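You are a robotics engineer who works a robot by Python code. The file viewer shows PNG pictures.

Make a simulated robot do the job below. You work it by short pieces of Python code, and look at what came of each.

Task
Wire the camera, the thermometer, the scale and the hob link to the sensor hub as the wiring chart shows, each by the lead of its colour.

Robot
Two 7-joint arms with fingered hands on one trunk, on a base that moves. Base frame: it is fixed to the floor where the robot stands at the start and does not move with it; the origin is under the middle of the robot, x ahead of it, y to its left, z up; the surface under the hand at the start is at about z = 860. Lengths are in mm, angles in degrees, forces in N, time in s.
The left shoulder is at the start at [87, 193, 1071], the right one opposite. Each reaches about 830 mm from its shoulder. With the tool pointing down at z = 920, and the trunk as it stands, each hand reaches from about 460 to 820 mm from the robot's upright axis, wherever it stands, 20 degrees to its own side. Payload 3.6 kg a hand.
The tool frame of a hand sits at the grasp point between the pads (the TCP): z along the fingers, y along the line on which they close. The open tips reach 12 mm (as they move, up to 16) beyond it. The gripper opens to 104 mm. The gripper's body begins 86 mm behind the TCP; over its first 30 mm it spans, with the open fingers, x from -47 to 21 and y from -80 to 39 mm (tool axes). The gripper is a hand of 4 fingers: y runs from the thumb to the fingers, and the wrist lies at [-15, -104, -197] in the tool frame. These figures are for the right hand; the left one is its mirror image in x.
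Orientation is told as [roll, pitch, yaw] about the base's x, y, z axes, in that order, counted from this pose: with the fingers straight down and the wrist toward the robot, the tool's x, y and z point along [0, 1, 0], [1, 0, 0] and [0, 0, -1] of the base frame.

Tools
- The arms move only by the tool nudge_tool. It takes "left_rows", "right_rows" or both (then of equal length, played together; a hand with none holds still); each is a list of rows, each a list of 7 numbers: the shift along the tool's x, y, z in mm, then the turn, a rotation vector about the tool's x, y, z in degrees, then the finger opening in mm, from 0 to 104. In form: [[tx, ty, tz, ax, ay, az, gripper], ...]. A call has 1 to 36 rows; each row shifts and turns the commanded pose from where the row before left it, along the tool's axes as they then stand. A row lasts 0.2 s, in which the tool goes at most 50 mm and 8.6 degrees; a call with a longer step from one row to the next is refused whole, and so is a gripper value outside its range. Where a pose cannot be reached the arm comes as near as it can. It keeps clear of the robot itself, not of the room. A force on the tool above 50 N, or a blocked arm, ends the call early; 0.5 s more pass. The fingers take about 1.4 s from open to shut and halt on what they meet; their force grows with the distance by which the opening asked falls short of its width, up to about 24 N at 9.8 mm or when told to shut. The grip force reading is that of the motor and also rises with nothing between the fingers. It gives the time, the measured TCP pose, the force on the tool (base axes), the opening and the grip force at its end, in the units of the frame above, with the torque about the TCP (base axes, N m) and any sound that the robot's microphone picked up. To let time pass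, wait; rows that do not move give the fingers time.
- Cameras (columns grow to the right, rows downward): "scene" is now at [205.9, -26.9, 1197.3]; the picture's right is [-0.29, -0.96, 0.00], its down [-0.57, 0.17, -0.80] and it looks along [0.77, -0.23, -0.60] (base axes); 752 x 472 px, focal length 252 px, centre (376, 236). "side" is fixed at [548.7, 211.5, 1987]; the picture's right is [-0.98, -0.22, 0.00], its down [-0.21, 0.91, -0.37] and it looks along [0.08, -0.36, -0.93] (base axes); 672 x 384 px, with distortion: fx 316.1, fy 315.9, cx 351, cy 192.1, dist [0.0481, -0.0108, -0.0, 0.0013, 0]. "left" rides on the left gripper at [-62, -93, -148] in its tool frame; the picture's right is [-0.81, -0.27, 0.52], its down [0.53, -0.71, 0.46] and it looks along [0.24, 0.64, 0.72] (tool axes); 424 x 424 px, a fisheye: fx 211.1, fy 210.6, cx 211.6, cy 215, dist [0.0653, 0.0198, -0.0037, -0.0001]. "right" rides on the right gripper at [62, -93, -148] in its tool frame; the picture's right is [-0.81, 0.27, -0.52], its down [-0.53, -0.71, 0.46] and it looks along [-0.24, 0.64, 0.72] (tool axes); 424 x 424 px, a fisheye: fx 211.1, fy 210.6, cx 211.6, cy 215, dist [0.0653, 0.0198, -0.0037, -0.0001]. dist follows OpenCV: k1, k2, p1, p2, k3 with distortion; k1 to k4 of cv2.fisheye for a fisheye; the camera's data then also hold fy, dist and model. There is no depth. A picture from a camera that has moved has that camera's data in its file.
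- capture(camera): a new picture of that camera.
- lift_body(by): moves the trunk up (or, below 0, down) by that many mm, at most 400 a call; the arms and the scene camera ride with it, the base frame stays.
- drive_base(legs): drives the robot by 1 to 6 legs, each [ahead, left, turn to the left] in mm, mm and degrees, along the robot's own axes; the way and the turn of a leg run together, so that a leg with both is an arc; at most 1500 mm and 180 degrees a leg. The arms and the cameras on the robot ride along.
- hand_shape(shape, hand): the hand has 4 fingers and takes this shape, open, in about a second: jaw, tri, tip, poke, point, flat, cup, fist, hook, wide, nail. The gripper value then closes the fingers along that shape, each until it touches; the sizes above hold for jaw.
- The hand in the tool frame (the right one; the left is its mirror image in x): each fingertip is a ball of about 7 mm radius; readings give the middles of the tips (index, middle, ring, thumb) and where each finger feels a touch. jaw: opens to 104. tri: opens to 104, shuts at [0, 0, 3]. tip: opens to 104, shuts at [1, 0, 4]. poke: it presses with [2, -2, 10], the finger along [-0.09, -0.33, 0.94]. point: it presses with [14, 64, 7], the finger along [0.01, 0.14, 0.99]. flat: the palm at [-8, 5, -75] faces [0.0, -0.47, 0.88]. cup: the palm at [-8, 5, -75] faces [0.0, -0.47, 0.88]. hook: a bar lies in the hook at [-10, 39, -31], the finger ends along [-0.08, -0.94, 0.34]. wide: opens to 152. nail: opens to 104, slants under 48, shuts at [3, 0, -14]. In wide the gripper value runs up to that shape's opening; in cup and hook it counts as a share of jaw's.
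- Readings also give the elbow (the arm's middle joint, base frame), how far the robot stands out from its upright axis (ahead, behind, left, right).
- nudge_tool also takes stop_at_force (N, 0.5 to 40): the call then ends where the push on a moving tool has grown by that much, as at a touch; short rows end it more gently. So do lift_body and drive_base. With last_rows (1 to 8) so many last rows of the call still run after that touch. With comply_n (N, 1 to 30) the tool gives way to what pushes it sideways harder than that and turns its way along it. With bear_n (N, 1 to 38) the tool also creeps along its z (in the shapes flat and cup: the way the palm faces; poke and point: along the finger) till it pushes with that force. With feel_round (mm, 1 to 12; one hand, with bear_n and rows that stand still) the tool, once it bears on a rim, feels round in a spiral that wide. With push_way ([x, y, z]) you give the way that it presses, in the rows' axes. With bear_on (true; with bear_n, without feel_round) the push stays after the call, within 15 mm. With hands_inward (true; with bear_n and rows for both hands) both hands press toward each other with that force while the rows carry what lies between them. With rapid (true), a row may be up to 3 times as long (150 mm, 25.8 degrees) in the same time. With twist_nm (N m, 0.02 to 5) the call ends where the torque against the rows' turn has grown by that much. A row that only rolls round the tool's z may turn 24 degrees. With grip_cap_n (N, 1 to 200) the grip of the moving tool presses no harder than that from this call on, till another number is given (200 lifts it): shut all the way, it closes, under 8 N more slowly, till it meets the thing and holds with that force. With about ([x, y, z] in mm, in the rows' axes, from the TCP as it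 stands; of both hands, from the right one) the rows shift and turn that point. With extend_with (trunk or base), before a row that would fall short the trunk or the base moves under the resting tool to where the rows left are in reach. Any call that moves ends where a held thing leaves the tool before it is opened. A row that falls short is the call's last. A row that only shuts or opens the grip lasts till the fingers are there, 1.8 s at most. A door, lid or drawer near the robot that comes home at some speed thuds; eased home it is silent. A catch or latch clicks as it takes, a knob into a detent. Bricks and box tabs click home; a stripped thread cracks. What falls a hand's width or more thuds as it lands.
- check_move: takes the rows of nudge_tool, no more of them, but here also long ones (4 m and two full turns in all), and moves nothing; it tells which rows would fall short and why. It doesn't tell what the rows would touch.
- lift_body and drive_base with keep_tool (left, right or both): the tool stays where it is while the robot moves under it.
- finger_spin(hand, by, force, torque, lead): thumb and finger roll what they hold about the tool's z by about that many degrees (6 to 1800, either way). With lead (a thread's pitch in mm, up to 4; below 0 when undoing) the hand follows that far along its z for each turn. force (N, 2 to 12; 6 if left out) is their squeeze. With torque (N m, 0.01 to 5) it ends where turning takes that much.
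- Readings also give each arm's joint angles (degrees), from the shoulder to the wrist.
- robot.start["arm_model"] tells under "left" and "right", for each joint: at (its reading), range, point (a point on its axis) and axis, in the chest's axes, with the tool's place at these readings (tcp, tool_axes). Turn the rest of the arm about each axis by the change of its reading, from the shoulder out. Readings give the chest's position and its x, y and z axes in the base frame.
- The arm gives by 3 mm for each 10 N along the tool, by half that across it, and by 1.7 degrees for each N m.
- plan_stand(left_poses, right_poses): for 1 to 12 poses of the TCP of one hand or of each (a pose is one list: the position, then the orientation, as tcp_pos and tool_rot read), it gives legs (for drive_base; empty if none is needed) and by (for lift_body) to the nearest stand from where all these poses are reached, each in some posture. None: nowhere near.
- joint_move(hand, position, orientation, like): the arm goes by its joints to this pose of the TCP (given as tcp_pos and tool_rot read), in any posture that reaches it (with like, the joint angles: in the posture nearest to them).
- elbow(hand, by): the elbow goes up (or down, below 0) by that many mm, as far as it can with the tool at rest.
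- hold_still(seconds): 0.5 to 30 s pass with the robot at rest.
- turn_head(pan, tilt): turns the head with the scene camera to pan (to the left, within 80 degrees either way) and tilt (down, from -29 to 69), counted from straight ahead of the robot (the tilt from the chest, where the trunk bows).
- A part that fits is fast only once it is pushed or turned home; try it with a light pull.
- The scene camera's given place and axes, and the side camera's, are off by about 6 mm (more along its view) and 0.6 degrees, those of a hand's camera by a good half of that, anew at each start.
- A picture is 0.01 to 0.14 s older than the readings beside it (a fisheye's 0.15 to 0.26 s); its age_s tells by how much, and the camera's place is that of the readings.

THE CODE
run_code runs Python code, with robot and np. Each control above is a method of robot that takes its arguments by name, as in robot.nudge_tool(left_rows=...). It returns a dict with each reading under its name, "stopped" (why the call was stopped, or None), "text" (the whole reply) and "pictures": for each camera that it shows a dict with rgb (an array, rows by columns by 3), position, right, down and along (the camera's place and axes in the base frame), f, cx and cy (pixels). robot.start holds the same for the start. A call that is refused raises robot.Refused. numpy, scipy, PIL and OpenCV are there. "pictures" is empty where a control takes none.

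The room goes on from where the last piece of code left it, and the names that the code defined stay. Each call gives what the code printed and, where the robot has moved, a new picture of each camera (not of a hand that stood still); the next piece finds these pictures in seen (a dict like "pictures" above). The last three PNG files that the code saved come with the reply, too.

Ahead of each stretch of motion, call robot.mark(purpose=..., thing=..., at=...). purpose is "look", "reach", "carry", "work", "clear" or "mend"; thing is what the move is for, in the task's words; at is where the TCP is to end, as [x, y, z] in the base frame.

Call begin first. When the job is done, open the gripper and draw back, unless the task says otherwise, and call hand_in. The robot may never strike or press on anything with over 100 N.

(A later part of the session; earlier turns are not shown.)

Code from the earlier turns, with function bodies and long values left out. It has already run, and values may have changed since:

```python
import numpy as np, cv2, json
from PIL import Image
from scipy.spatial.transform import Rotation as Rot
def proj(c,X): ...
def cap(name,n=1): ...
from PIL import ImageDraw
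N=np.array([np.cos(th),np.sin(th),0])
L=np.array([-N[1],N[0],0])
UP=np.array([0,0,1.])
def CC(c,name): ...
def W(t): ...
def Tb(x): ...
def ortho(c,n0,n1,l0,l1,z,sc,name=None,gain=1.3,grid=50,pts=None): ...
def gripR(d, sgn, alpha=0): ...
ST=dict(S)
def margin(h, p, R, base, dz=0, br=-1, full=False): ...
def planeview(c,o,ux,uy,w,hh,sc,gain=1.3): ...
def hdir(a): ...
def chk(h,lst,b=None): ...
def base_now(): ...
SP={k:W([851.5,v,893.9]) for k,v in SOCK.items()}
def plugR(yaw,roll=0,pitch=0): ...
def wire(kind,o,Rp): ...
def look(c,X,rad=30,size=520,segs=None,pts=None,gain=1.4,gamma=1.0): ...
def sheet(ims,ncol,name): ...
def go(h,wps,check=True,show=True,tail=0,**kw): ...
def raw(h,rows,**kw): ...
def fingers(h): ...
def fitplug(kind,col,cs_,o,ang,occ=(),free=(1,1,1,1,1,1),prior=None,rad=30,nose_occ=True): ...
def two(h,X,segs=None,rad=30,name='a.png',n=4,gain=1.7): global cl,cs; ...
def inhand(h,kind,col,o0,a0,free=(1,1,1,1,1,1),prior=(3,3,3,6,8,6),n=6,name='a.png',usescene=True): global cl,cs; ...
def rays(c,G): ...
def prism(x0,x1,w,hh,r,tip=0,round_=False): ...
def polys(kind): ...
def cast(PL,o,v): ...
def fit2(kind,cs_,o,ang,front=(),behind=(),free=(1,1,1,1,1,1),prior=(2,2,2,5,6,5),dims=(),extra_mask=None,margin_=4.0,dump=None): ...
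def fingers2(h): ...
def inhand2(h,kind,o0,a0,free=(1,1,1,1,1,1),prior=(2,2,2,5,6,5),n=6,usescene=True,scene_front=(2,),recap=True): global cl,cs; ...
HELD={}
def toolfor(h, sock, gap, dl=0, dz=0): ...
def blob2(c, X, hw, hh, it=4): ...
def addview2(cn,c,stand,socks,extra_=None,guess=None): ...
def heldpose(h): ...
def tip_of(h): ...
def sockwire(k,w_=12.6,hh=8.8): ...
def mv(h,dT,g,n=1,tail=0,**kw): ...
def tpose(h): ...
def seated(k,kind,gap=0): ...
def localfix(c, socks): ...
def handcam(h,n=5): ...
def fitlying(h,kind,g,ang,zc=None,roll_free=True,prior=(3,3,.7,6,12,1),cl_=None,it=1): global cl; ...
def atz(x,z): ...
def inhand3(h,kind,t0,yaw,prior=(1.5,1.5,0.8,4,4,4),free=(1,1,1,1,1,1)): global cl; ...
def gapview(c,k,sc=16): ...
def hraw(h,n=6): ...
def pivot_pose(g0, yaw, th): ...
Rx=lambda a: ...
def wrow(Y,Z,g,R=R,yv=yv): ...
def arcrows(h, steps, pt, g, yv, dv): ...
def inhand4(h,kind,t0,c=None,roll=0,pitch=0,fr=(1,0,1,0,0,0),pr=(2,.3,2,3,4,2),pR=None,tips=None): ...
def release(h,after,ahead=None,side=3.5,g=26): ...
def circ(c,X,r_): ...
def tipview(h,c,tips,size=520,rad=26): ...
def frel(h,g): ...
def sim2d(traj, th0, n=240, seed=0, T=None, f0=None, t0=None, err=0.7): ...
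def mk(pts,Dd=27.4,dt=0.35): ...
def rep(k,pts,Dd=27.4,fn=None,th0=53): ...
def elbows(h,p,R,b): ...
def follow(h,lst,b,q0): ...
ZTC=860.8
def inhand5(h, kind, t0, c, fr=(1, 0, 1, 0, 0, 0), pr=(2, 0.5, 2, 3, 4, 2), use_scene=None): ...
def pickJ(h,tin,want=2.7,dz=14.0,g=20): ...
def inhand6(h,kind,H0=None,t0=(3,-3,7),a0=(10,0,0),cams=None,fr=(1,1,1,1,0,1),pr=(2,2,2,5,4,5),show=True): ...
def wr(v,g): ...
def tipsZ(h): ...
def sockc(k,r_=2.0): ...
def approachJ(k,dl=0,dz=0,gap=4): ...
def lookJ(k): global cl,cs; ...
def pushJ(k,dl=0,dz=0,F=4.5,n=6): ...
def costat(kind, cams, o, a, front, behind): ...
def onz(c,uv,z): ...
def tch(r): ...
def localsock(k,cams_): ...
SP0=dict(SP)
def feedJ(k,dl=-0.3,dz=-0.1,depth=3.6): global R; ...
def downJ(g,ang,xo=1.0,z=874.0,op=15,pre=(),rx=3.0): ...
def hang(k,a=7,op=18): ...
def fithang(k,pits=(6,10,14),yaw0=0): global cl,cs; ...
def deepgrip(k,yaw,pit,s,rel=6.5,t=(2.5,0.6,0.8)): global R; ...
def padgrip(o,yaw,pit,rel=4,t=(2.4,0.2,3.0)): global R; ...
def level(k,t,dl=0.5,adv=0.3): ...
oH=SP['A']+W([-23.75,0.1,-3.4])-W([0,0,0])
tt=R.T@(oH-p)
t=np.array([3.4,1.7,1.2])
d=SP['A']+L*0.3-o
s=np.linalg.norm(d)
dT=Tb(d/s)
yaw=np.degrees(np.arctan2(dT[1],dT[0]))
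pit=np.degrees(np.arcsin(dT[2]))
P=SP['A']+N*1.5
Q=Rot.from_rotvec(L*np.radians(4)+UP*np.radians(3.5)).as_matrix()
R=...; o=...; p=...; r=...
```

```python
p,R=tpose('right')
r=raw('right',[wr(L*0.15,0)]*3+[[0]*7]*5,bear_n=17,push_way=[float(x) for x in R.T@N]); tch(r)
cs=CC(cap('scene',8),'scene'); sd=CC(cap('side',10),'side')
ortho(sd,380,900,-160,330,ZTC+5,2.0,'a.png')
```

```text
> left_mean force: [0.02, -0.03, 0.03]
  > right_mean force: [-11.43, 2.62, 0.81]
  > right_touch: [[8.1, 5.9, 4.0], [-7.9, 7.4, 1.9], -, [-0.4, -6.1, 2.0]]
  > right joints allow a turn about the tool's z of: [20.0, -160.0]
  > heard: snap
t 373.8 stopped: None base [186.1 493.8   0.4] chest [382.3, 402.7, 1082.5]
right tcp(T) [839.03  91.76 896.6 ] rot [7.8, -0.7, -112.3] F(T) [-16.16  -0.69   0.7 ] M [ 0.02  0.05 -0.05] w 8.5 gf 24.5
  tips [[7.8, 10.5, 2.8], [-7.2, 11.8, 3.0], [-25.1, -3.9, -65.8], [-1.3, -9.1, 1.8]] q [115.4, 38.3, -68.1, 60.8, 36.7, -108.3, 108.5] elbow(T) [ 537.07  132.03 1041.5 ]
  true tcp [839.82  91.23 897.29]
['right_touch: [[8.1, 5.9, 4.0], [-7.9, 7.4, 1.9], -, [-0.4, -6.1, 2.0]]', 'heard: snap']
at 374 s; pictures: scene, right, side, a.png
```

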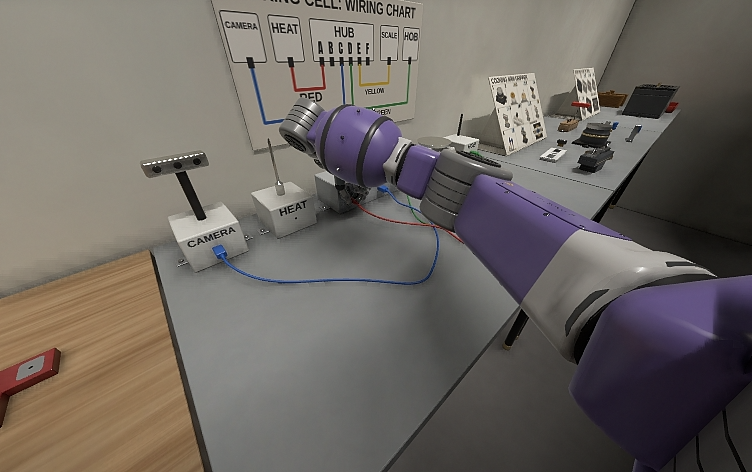

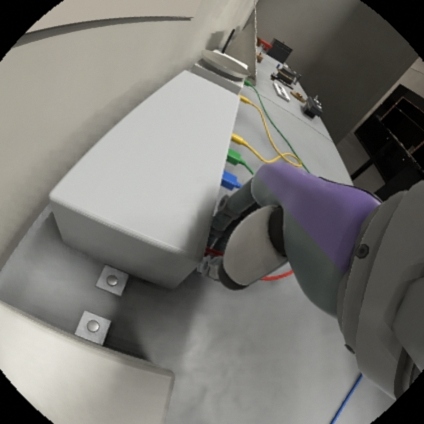

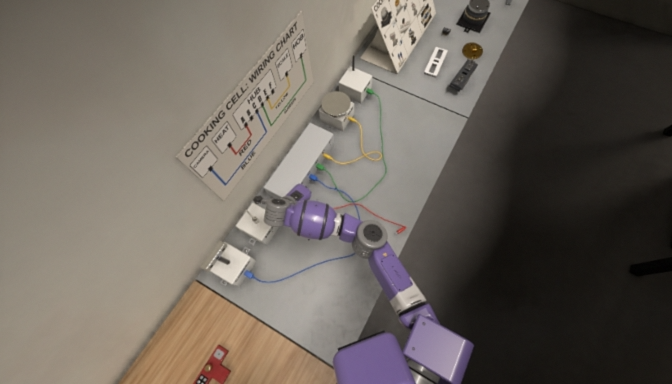

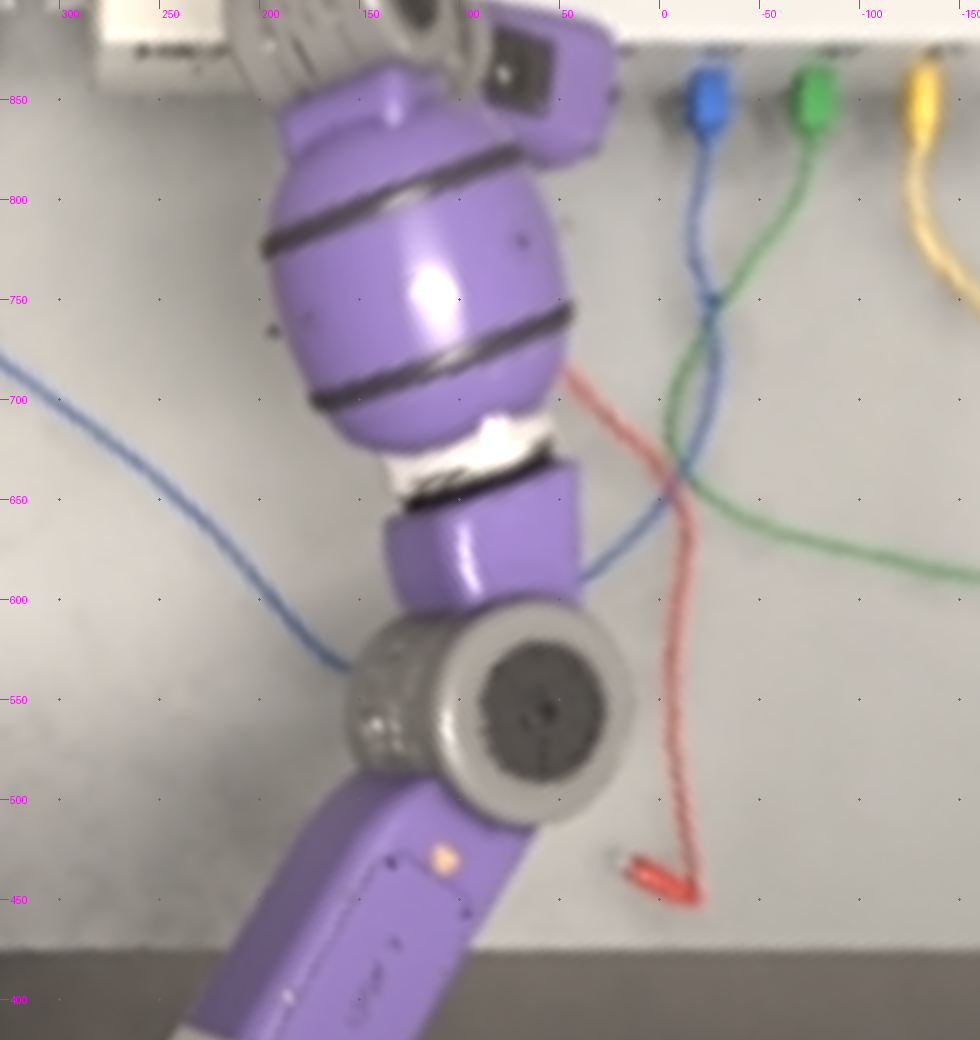

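```python
g=W([460,3,866.8]); b0=tuple(base_now())
print([(yw,margin('right',atz(g,872),gripR(hdir(yw),1,0),b0)) for yw in (50,62,75)])
lst=[(W([770,80,950]),gripR(hdir(6),1,8)),(W([620,25,950]),gripR(hdir(36),1,3)),(W([492,-10,922]),gripR(hdir(60),1,0)@Rx(2))]
follow('right',lst+[(atz(g,872),gripR(hdir(62),1,0))],b0,ST['right_joint angles']); print(chk('right',lst))
robot.mark(purpose='clear',thing='red lead, plug in hub A',at=[float(x) for x in lst[2][0]])
r=release('right',[lst[0]+(24,),lst[1]+(20,),lst[2]+(15,)],side=0.8)
cs=CC(cap('scene',10),'scene'); cl=handcam('right',10)
sheet([look(cl,g,size=600,rad=45,gain=1.3,gamma=0.8),look(cs,g,size=600,rad=45,gain=1.3,gamma=0.8),look(cs,SP['A']-N*15,size=600,rad=50,gain=1.3,gamma=0.8,segs=wire('J',SP['A']-N*14,plugR(0))),look(cl,SP['A']-N*15,size=600,rad=60,gain=1.3,gamma=0.8,segs=wire('J',SP['A']-N*14,plugR(0)))],2,'a.png')
```

```text
[(50, 4), (62, 7), (75, 12)]
[770.  80. 950.] nearest q [ 118.   57.  -67.   90.   47. -113.  105.] elbow [ 469.   56. 1060.] mg 2 | lowest [547. 258. 922.] highest [ 456.  132. 1260.]
[620.  25. 950.] nearest q [102.  96. -54. 122.  63. -91.  79.] elbow [ 274.  -11. 1089.] mg 22 | lowest [552. 284. 927.] highest [ 306.  113. 1318.]
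[492. -10. 922.] nearest q [114. 128. -74. 130.  79. -63.  38.] elbow [ 111.   37. 1108.] mg 14 | lowest [225.  48. 894.] highest [ 181.  104. 1294.]
[460.   3. 872.] nearest q [116. 136. -88. 136.  70. -52.  37.] elbow [  74.   63. 1100.] mg 8 | lowest [220. 112. 827.] highest [ 209.  106. 1306.]
every row is in reach
  > right joints allow a turn about the tool's z of: [180.0, -130.0]
t 377.9 stopped: None base [186.1 493.8   0.4] chest [384.9, 402.5, 1082.7]
right tcp(T) [491.1  -11.39 920.7 ] rot [0.2, 1.6, -46.2] F(T) [0.04 0.22 0.6 ] M [ 0.03  0.02 -0.01] w 14.5 gf 0.1
  tips [[8.8, 14.8, 4.2], [-8.9, 13.8, 4.7], [-25.5, -6.7, -56.1], [-0.9, -15.5, 2.7]] q [111.2, 128.5, -73.8, 130.0, 78.9, -60.1, 38.5] elbow(T) [ 107.98   38.66 1120.5 ]
  true tcp [490.86 -10.99 920.21]
err [-1.14 -0.99 -1.79] [-0.07 -0.43  0.22]
at 378 s; pictures: scene, right, side, a.png
```

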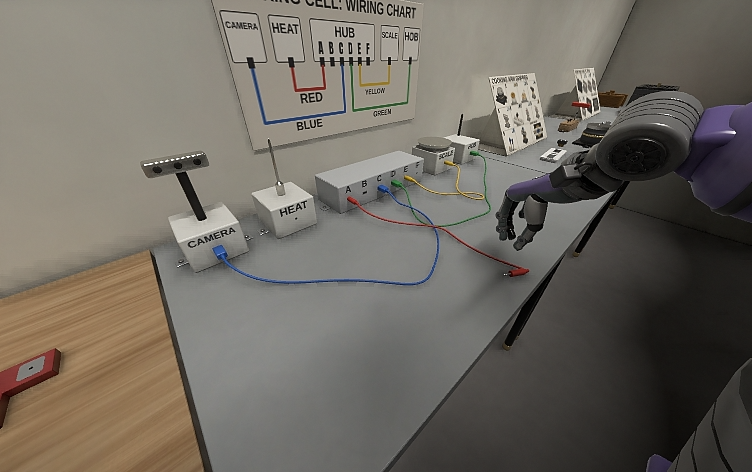

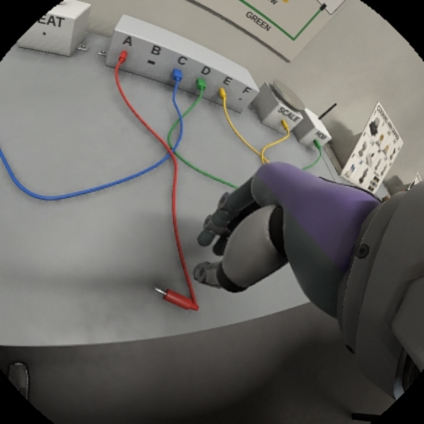

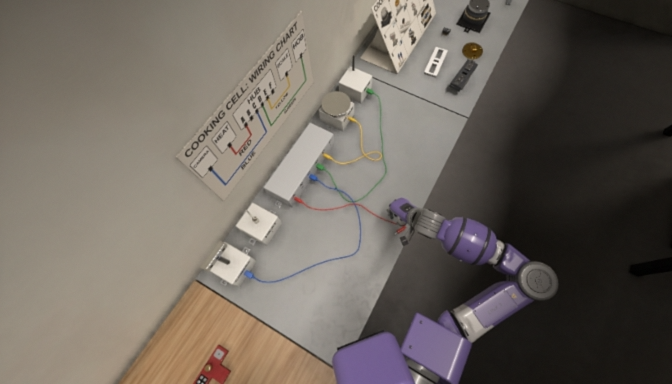

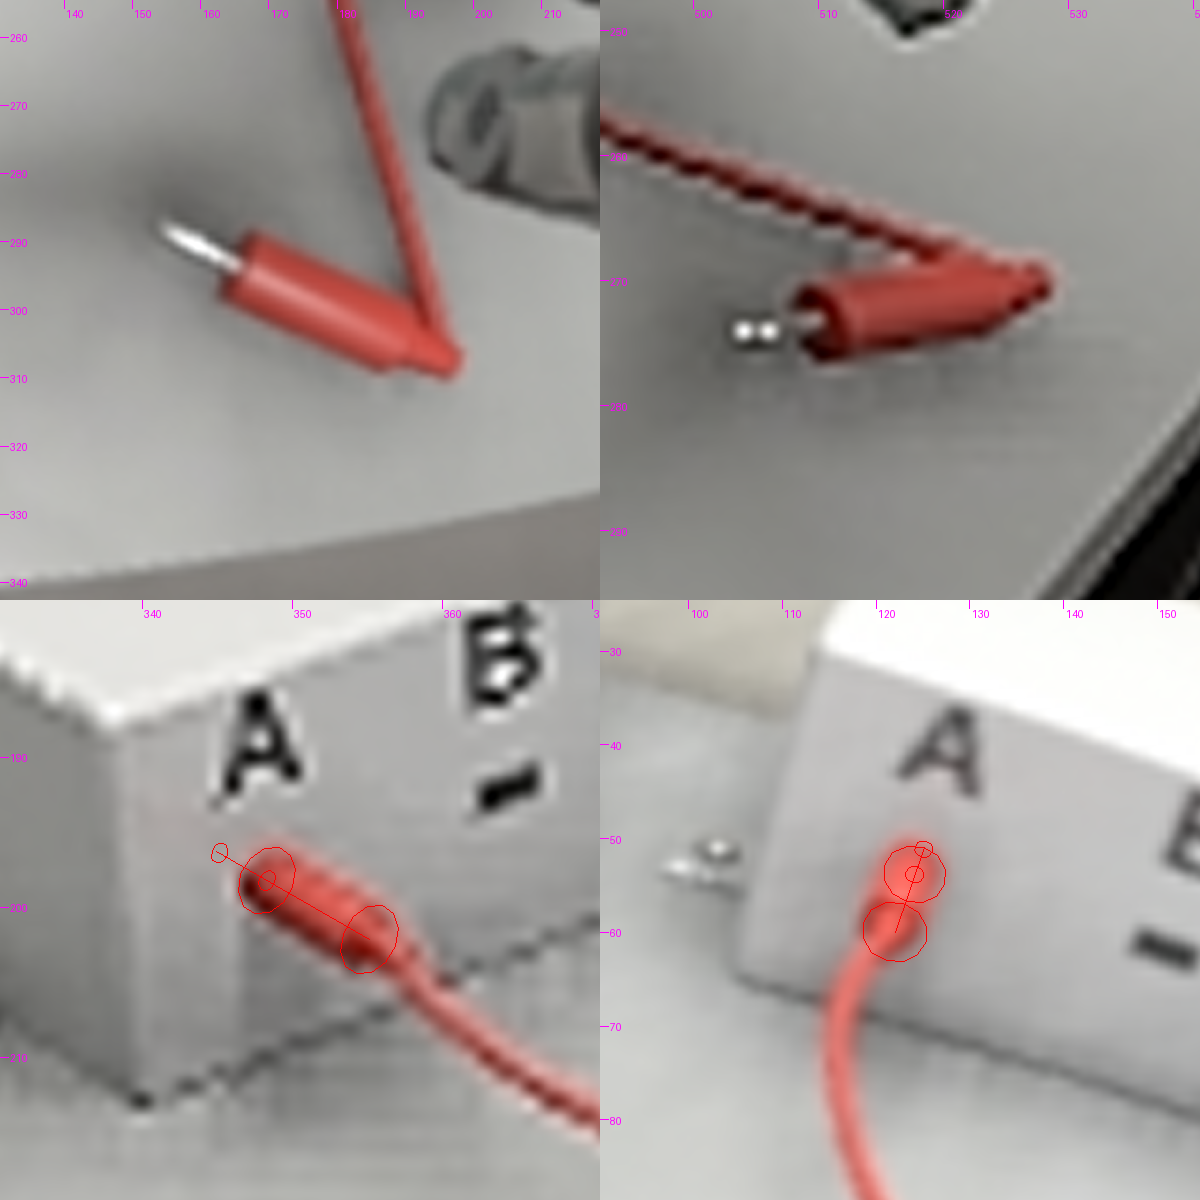

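```python
a_=onz(cl,[165.5,293.5],ZTC+6); c_=onz(cl,[188,304.5],ZTC+6); g=(a_+c_)/2; d=Tb(a_-c_); ang=[np.degrees(np.arctan2(d[1],d[0])),0,0]
for i in range(3): g,ang,cst,_=fit2('J',[cl,cs],g,ang,front=[[],[]],behind=[[],[]],free=(1,1,0,1,0,0),prior=(5,5,1,10,1,1),dump='b.png')
print(Tb(g),ang,cst); Rk=gripR(hdir(ang[0]),1,0)
for u,z in [([196.5,307.5],6),([194,301],5),([191,290],4),([187.5,278],3),([184,267],2.3),([181,256],2.3)]:
    print(u,(Rk.T@(onz(cl,u,ZTC+z)-g)).round(1))
# cord height from the two views
for u in [[191,290],[187.5,278],[181,256]]:
    print(u,[ (z,proj(cs,onz(cl,u,ZTC+z))[0].round(1).tolist()) for z in (2.3,6,10)])
o,xs,ys=planeview(cl,atz(g,ZTC+5),Rk[:,0],Rk[:,1],90,90,10,1.0)
im=Image.fromarray(np.clip(o*1.2,0,255).astype(np.uint8)); dr=ImageDraw.Draw(im)
for (x,y,rr) in [(9+2,13,6.5),(-9+2,13,6.5),(2,-14,7)]:
    X=(x-xs[0])*10; Y=(y-ys[0])*10; dr.ellipse([X-rr*10,Y-rr*10,X+rr*10,Y+rr*10],outline=(0,255,0))
im.save('a.png')
```

```text
[460.93   1.06 866.8 ] [62.42  0.    0.  ] 1013.5833919691429
[196.5, 307.5] [-23.3  -0.9   0. ]
[194, 301] [-18.8   4.8   1. ]
[191, 290] [-12.1  14.9   2. ]
[187.5, 278] [-4.2 26.   3. ]
[184, 267] [ 3.6 36.1  3.7]
[181, 256] [11.3 46.3  3.7]
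[191, 290] [(2.3, [516.6, 266.4]), (6, [517.1, 265.5]), (10, [517.5, 264.6])]
[187.5, 278] [(2.3, [509.1, 263.5]), (6, [509.6, 262.6]), (10, [510.2, 261.7])]
[181, 256] [(2.3, [495.5, 258.1]), (6, [496.1, 257.4]), (10, [496.8, 256.5])]
at 378 s; pictures: b.png, a.png
```

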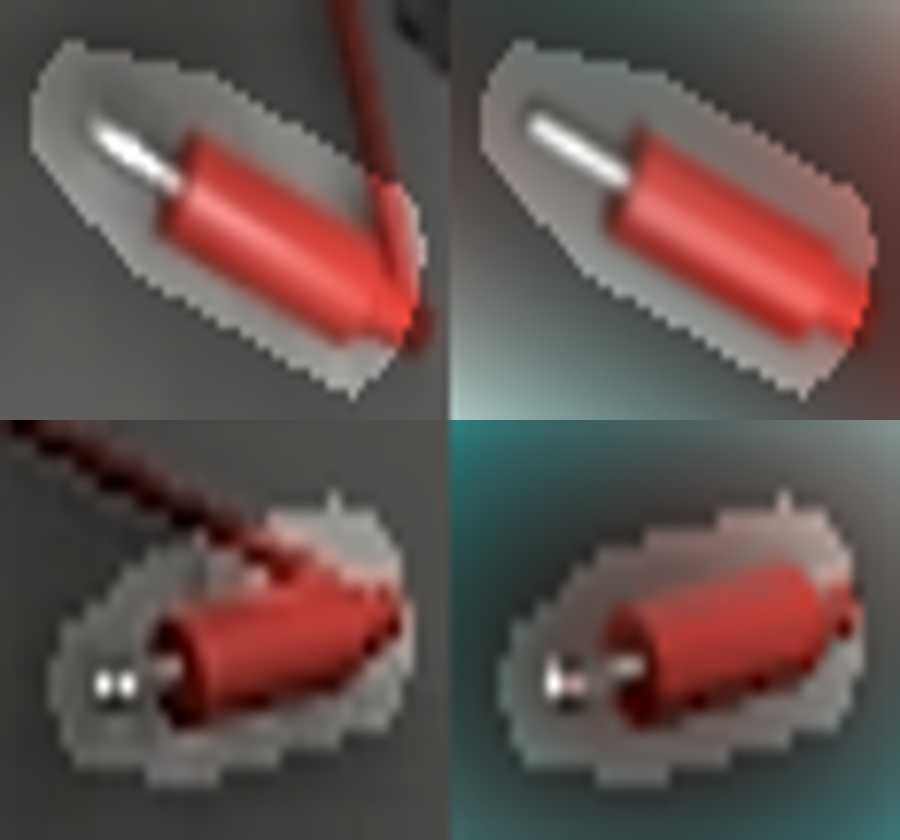

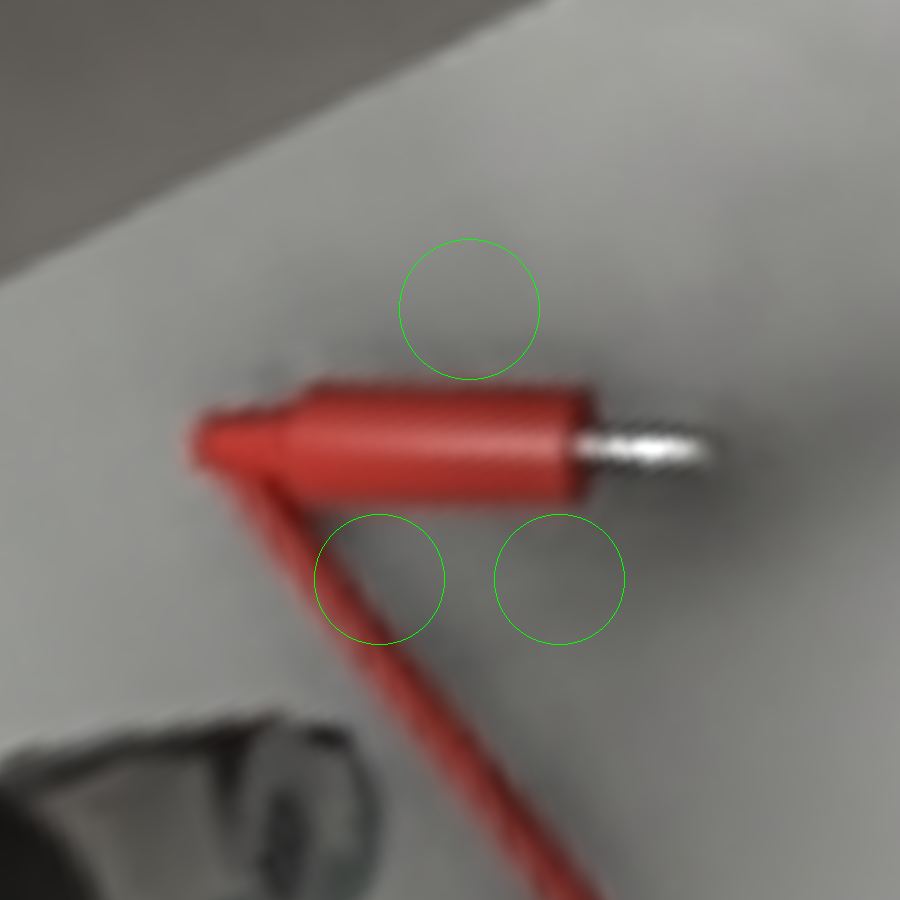

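```python
Rk=gripR(hdir(ang[0]),1,0)@Rx(2); op=14; pk=g-Rk@np.array([-5,0.0,874-866.8])
robot.mark(purpose='reach',thing='red lead, second plug',at=[float(x) for x in atz(g,872)])
r=go('right',[(pk+UP*18,Rk,op),(pk+UP*7,Rk,op)],v=14,blend=6); 
p,R=tpose('right'); print('plug in tool',(R.T@(g-p)).round(1)); e=pk+UP*7-p; e[2]=0
r=raw('right',[wr(e*0.7-UP*3.5,op),wr(-UP*3.5,op)]); tch(r)
p,R=tpose('right'); print('plug in tool',(R.T@(g-p)).round(1))
g3,ang3=fitlying('right','J',g,ang,it=2); tipsZ('right'); cs=CC(cap('scene',8),'scene')
sheet([look(c,g3,size=500,rad=40,gain=1.4,gamma=0.8,segs=sg) for sg in (None,wire('J',g3,plugR(*ang3))) for c in (cl,cs)],2,'a.png')
```

```text
> right joints allow a turn about the tool's z of: [120.0, -150.0]
t 379.6 stopped: None base [186.1 493.8   0.4] chest [385.2, 400.6, 1081.6]
right tcp(T) [462.76   6.64 880.5 ] rot [0.3, 2.4, -44.1] F(T) [0.48 0.14 0.2 ] M [ 0.   -0.04 -0.02] w 14.5 gf 0.0
  tips [[8.8, 14.8, 4.2], [-8.9, 13.8, 4.7], [-25.5, -6.7, -56.1], [-0.9, -15.5, 2.7]] q [112.2, 134.0, -82.9, 135.4, 74.6, -53.7, 37.6] elbow(T) [  84.24   59.09 1113.9 ]
  true tcp [462.8    6.36 880.56] err [-0.66  0.99 -0.44] rot err [ 0.48  0.2  -0.11]
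plug in tool [-5.6  1.4 13.7]
  > right joints allow a turn about the tool's z of: [120.0, -160.0]
t 380.2 stopped: None base [186.1 493.8   0.4] chest [385.1, 400.6, 1081.6]
right tcp(T) [462.91   6.48 872.3 ] rot [0.3, 2.5, -44.1] F(T) [0.43 0.65 0.4 ] M [ 0.01  0.03 -0.05] w 14.5 gf 0.1
  tips [[8.8, 14.8, 4.2], [-8.9, 13.8, 4.7], [-25.5, -6.7, -56.1], [-0.9, -15.5, 2.7]] q [112.1, 133.6, -84.5, 135.3, 73.1, -52.6, 38.2] elbow(T) [  82.91   53.7  1111.8 ]
  true tcp [462.74   5.34 872.09]
[]
plug in tool [-4.7  0.6  5.2]
plug [458.25   2.98 866.8 ] [59.37  0.    0.  ] 470 in tool [-4.21 -2.65  5.39]
tips [[479.8, 6.4, 867.3], [470.6, -8.8, 866.8], [448.5, 11.8, 870.1]]
at 380 s; pictures: scene, right, side, a.png
```

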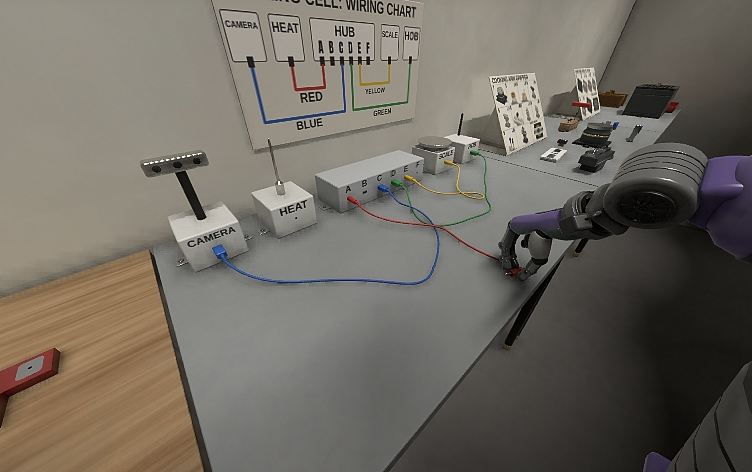

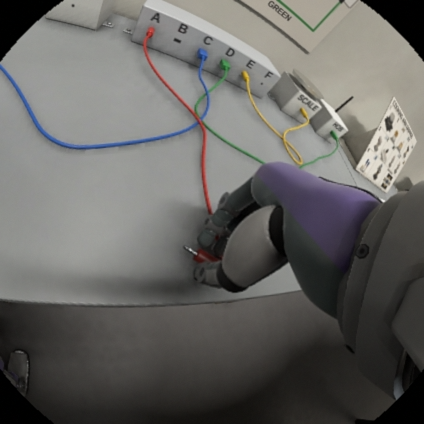

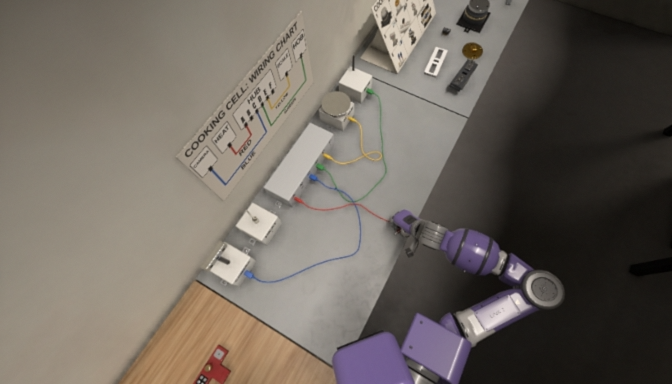

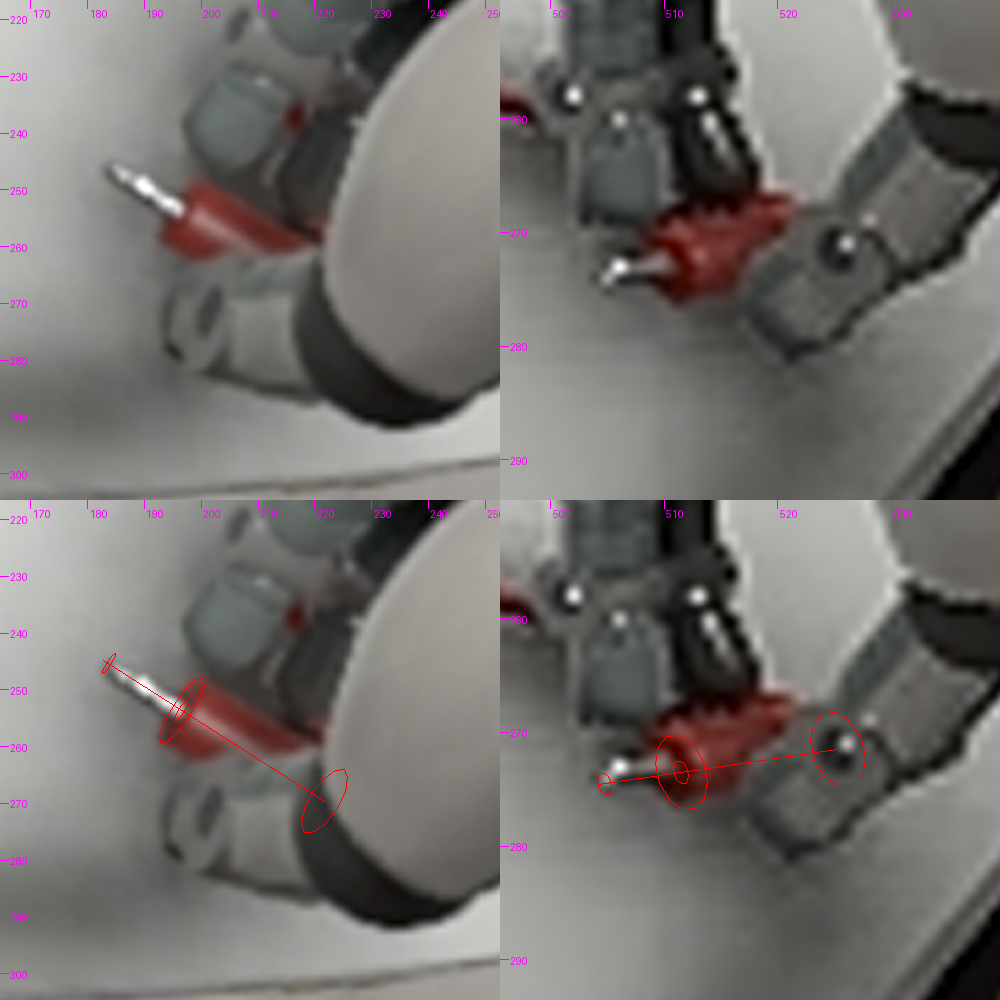

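```python
p,R=tpose('right'); dn=[float(x) for x in R.T@-UP]; d=-R[:,0]*3.9-R[:,1]*1.2; d[2]=0
r=raw('right',[wr(d/2,op)]*2); 
r=raw('right',[[0,0,0,0,0,0,op]]*4,bear_n=8,push_way=dn); tch(r)
g3,ang3=fitlying('right','J',g3,ang3,it=2); tipsZ('right'); cs=CC(cap('scene',8),'scene')
sheet([look(c,g3,size=500,rad=40,gain=1.4,gamma=0.8,segs=sg) for sg in (None,wire('J',g3,plugR(*ang3))) for c in (cl,cs)],2,'a.png')
```

```text
> right joints allow a turn about the tool's z of: [120.0, -160.0]
t 380.9 stopped: None base [186.1 493.8   0.4] chest [385.1, 400.6, 1081.6]
right tcp(T) [461.4    1.34 872.9 ] rot [0.3, 2.4, -44.0] F(T) [ 0.85 -0.06  0.4 ] M [-0.03 -0.01 -0.01] w 14.5 gf 0.1
  tips [[8.8, 14.8, 4.2], [-8.9, 13.8, 4.7], [-25.5, -6.7, -56.1], [-0.9, -15.5, 2.7]] q [112.0, 134.2, -84.6, 134.8, 73.7, -52.1, 37.0] elbow(T) [  83.28   55.27 1113.5 ]
  true tcp [461.22   1.66 872.86]
  > left_mean force: [-0.14, 0.19, -0.11]
  > right_mean force: [0.1, -0.69, 6.47]
  > right_touch: [[6.1, 15.3, 11.9], -, -, -]
  > right joints allow a turn about the tool's z of: [120.0, -160.0]
t 382.1 stopped: None base [186.1 493.8   0.4] chest [385.0, 401.1, 1081.7]
right tcp(T) [460.46   1.69 872.8 ] rot [0.3, 1.9, -44.1] F(T) [ 0.88 -0.16  9.5 ] M [-0.02 -0.15 -0.04] w 12.9 gf 0.1
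  tips [[8.4, 13.1, 4.6], [-9.4, 13.5, 3.9], [-25.5, -6.7, -56.1], [-0.9, -15.5, 2.7]] q [112.1, 134.1, -85.0, 134.8, 72.9, -51.4, 37.4] elbow(T) [  83.28   55.27 1113.5 ]
  true tcp [460.85   1.47 872.81]
['right_touch: [[6.1, 15.3, 11.9], -, -, -]']
plug [457.21   0.18 866.8 ] [58.11  0.    0.  ] 466 in tool [-2.87 -2.43  6.08]
tips [[476.2, 2.9, 867.8], [468.3, -13.0, 868.4], [446.6, 7.9, 870.6]]
at 382 s; pictures: scene, right, side, a.png
```

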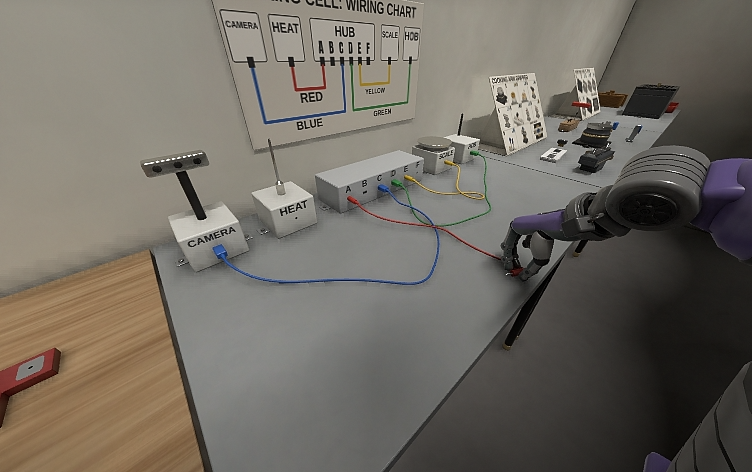

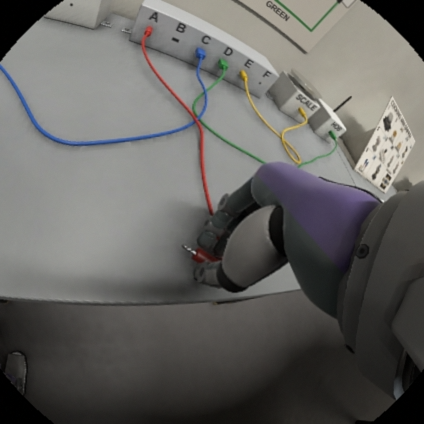

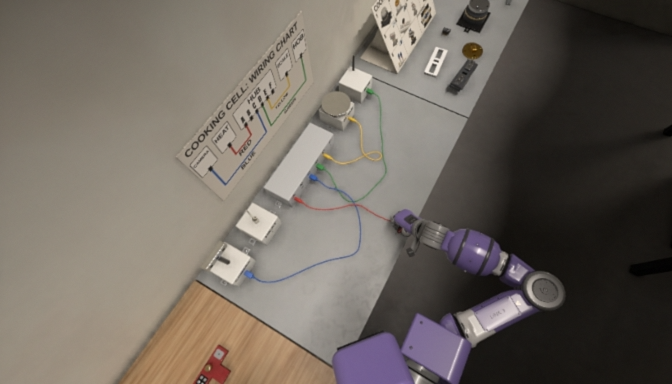

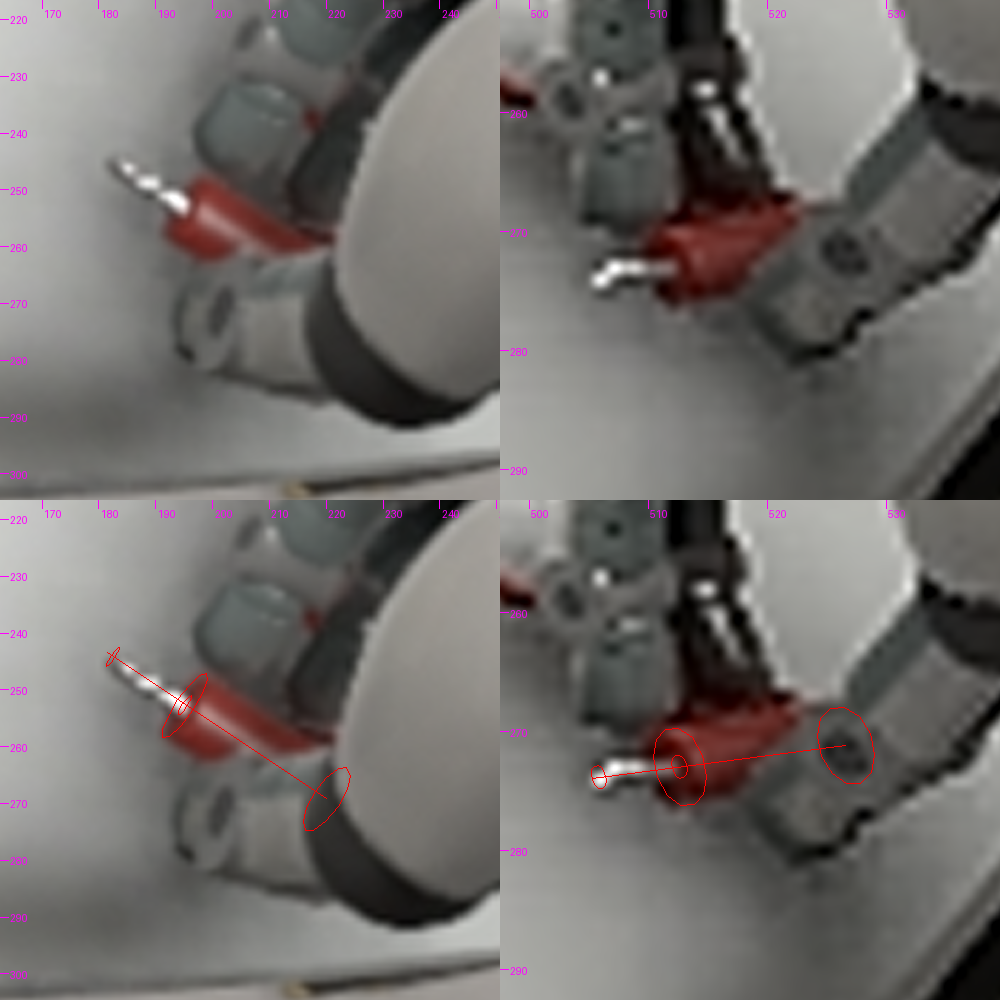

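```python
p,R=tpose('right'); dn=[float(x) for x in R.T@-UP]
r=raw('right',[[0,0,0,-2,0,0,op],[0,0,0,0,0,0,op],[0]*7,[0]*7],bear_n=8,push_way=dn,grip_cap_n=8); tch(r); tipsZ('right')
g3,ang3=fitlying('right','J',g3,ang3,it=2)
sheet([look(cl,g3,size=500,rad=35,gain=1.4,gamma=0.8,segs=sg) for sg in (None,wire('J',g3,plugR(*ang3)))],2,'a.png')
```

```text
> left_mean force: [-0.02, 0.1, -0.15]
  > right_mean force: [-1.08, 1.4, 9.6]
  > right_touch: [[8.2, 3.7, 6.5], [-8.6, 3.7, 6.1], -, [2.1, -13.1, 9.6]]
  > right joints allow a turn about the tool's z of: [120.0, -160.0]
t 383.4 stopped: None base [186.1 493.8   0.4] chest [383.5, 403.0, 1082.5]
right tcp(T) [459.9    3.61 873.6 ] rot [0.1, 0.3, -44.2] F(T) [-1.56  0.69 11.  ] M [0.12 0.16 0.  ] w 2.8 gf 7.6
  tips [[8.6, 8.5, 4.3], [-8.3, 8.9, 3.8], [-25.2, -6.8, -56.7], [0.7, -12.9, 4.0]] q [112.6, 135.4, -86.1, 136.1, 70.7, -50.0, 38.4] elbow(T) [  77.86   61.28 1111.3 ]
  true tcp [460.     3.16 872.61]
['right_touch: [[8.2, 3.7, 6.5], [-8.6, 3.7, 6.1], -, [2.1, -13.1, 9.6]]']
tips [[471.5, 6.8, 868.3], [464.0, -8.3, 868.8], [448.9, 9.8, 868.7]]
plug [455.94   1.99 866.8 ] [62.08  0.    0.  ] 310 in tool [-2.93 -3.02  5.83]
at 383 s; pictures: scene, right, side, a.png
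```

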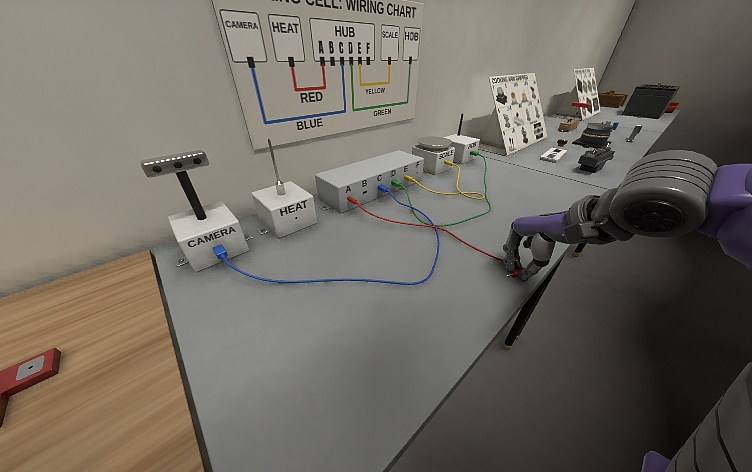

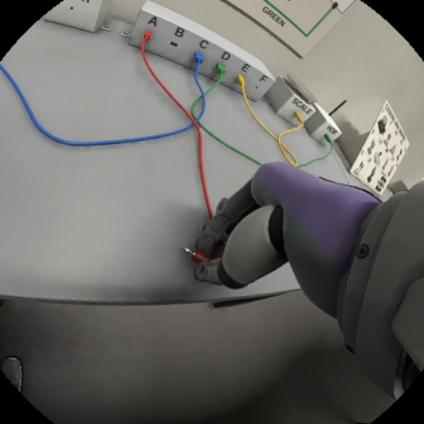

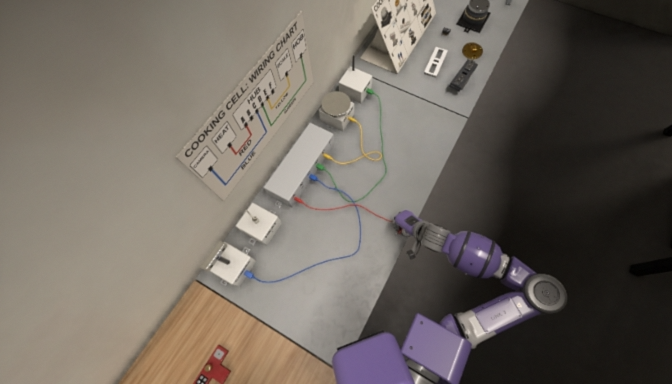

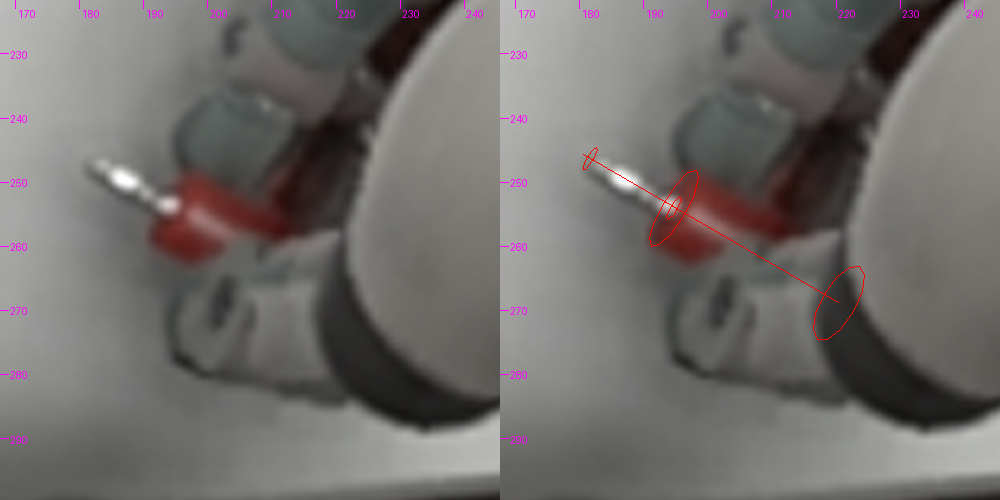

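```python
p,R=tpose('right'); dn=[float(x) for x in R.T@-UP]
r=raw('right',[[0,0,0,1.3,0,0,0],[0]*7,[0]*7],bear_n=10,push_way=dn); tch(r)
robot.mark(purpose='carry',thing='red lead, second plug to the thermometer',at=[float(x) for x in SP0['HEAT']-N*45])
p,R=tpose('right')
r=raw('right',[wr(UP*a+N*b_,0) for a,b_ in ((5,0),(6,1),(8,4),(8,7),(8,8))]+[[0]*7]); tch(r)
cl=handcam('right',8); cs=CC(cap('scene',8),'scene')
H=inhand6('right','J',t0=(-3,-1.0,6.8),a0=(0,0,0),cams=[cl,cs])
```

```text
> left_mean force: [-0.23, -0.22, 0.16]
  > right_mean force: [-0.96, 2.05, 9.11]
  > right_touch: [[8.6, 4.9, 5.7], [-8.3, 4.2, 5.8], -, [0.8, -9.8, 7.6]]
  > right joints allow a turn about the tool's z of: [120.0, -160.0]
t 384.4 stopped: None base [186.1 493.8   0.4] chest [383.7, 403.0, 1082.5]
right tcp(T) [460.46   3.47 873.1 ] rot [0.3, 1.6, -44.1] F(T) [-2.51  2.49  9.1 ] M [ 0.05  0.08 -0.02] w 3.5 gf 7.4
  tips [[7.9, 7.9, 4.8], [-8.8, 9.2, 4.2], [-25.8, -5.4, -64.9], [0.7, -12.9, 4.0]] q [111.9, 134.5, -85.2, 135.2, 72.4, -51.0, 37.8] elbow(T) [  79.85   56.65 1112.4 ]
  true tcp [460.24   3.34 872.35]
['right_touch: [[8.6, 4.9, 5.7], [-8.3, 4.2, 5.8], -, [0.8, -9.8, 7.6]]']
  > right_touch: [[7.5, 4.3, 5.8], [-9.6, 4.6, 6.1], -, [0.2, -7.4, 5.5]]
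  > right joints allow a turn about the tool's z of: [180.0, -140.0]
t 385.8 stopped: None base [186.1 493.8   0.4] chest [383.9, 401.1, 1080.9]
right tcp(T) [480.42   1.52 902.3 ] rot [0.3, 1.7, -44.2] F(T) [ 1.04 -0.01  0.1 ] M [0.   0.02 0.  ] w 3.5 gf 7.5
  tips [[8.6, 8.7, 4.0], [-8.8, 9.2, 4.2], [-25.8, -5.4, -64.9], [-0.2, -11.6, 3.7]] q [110.1, 131.2, -76.7, 133.4, 77.6, -56.0, 38.3] elbow(T) [  95.38   45.69 1119.6 ]
  true tcp [480.23   1.95 902.36]
['right_touch: [[7.5, 4.3, 5.8], [-9.6, 4.6, 6.1], -, [0.2, -7.4, 5.5]]']
in tool [-3.57 -1.8   6.69] yaw,roll,pitch [-0.8  0.   2.7] cost 310 tip [24.9  -1.39  5.36]
at 386 s; pictures: scene, right, side, b.png, a.png
```

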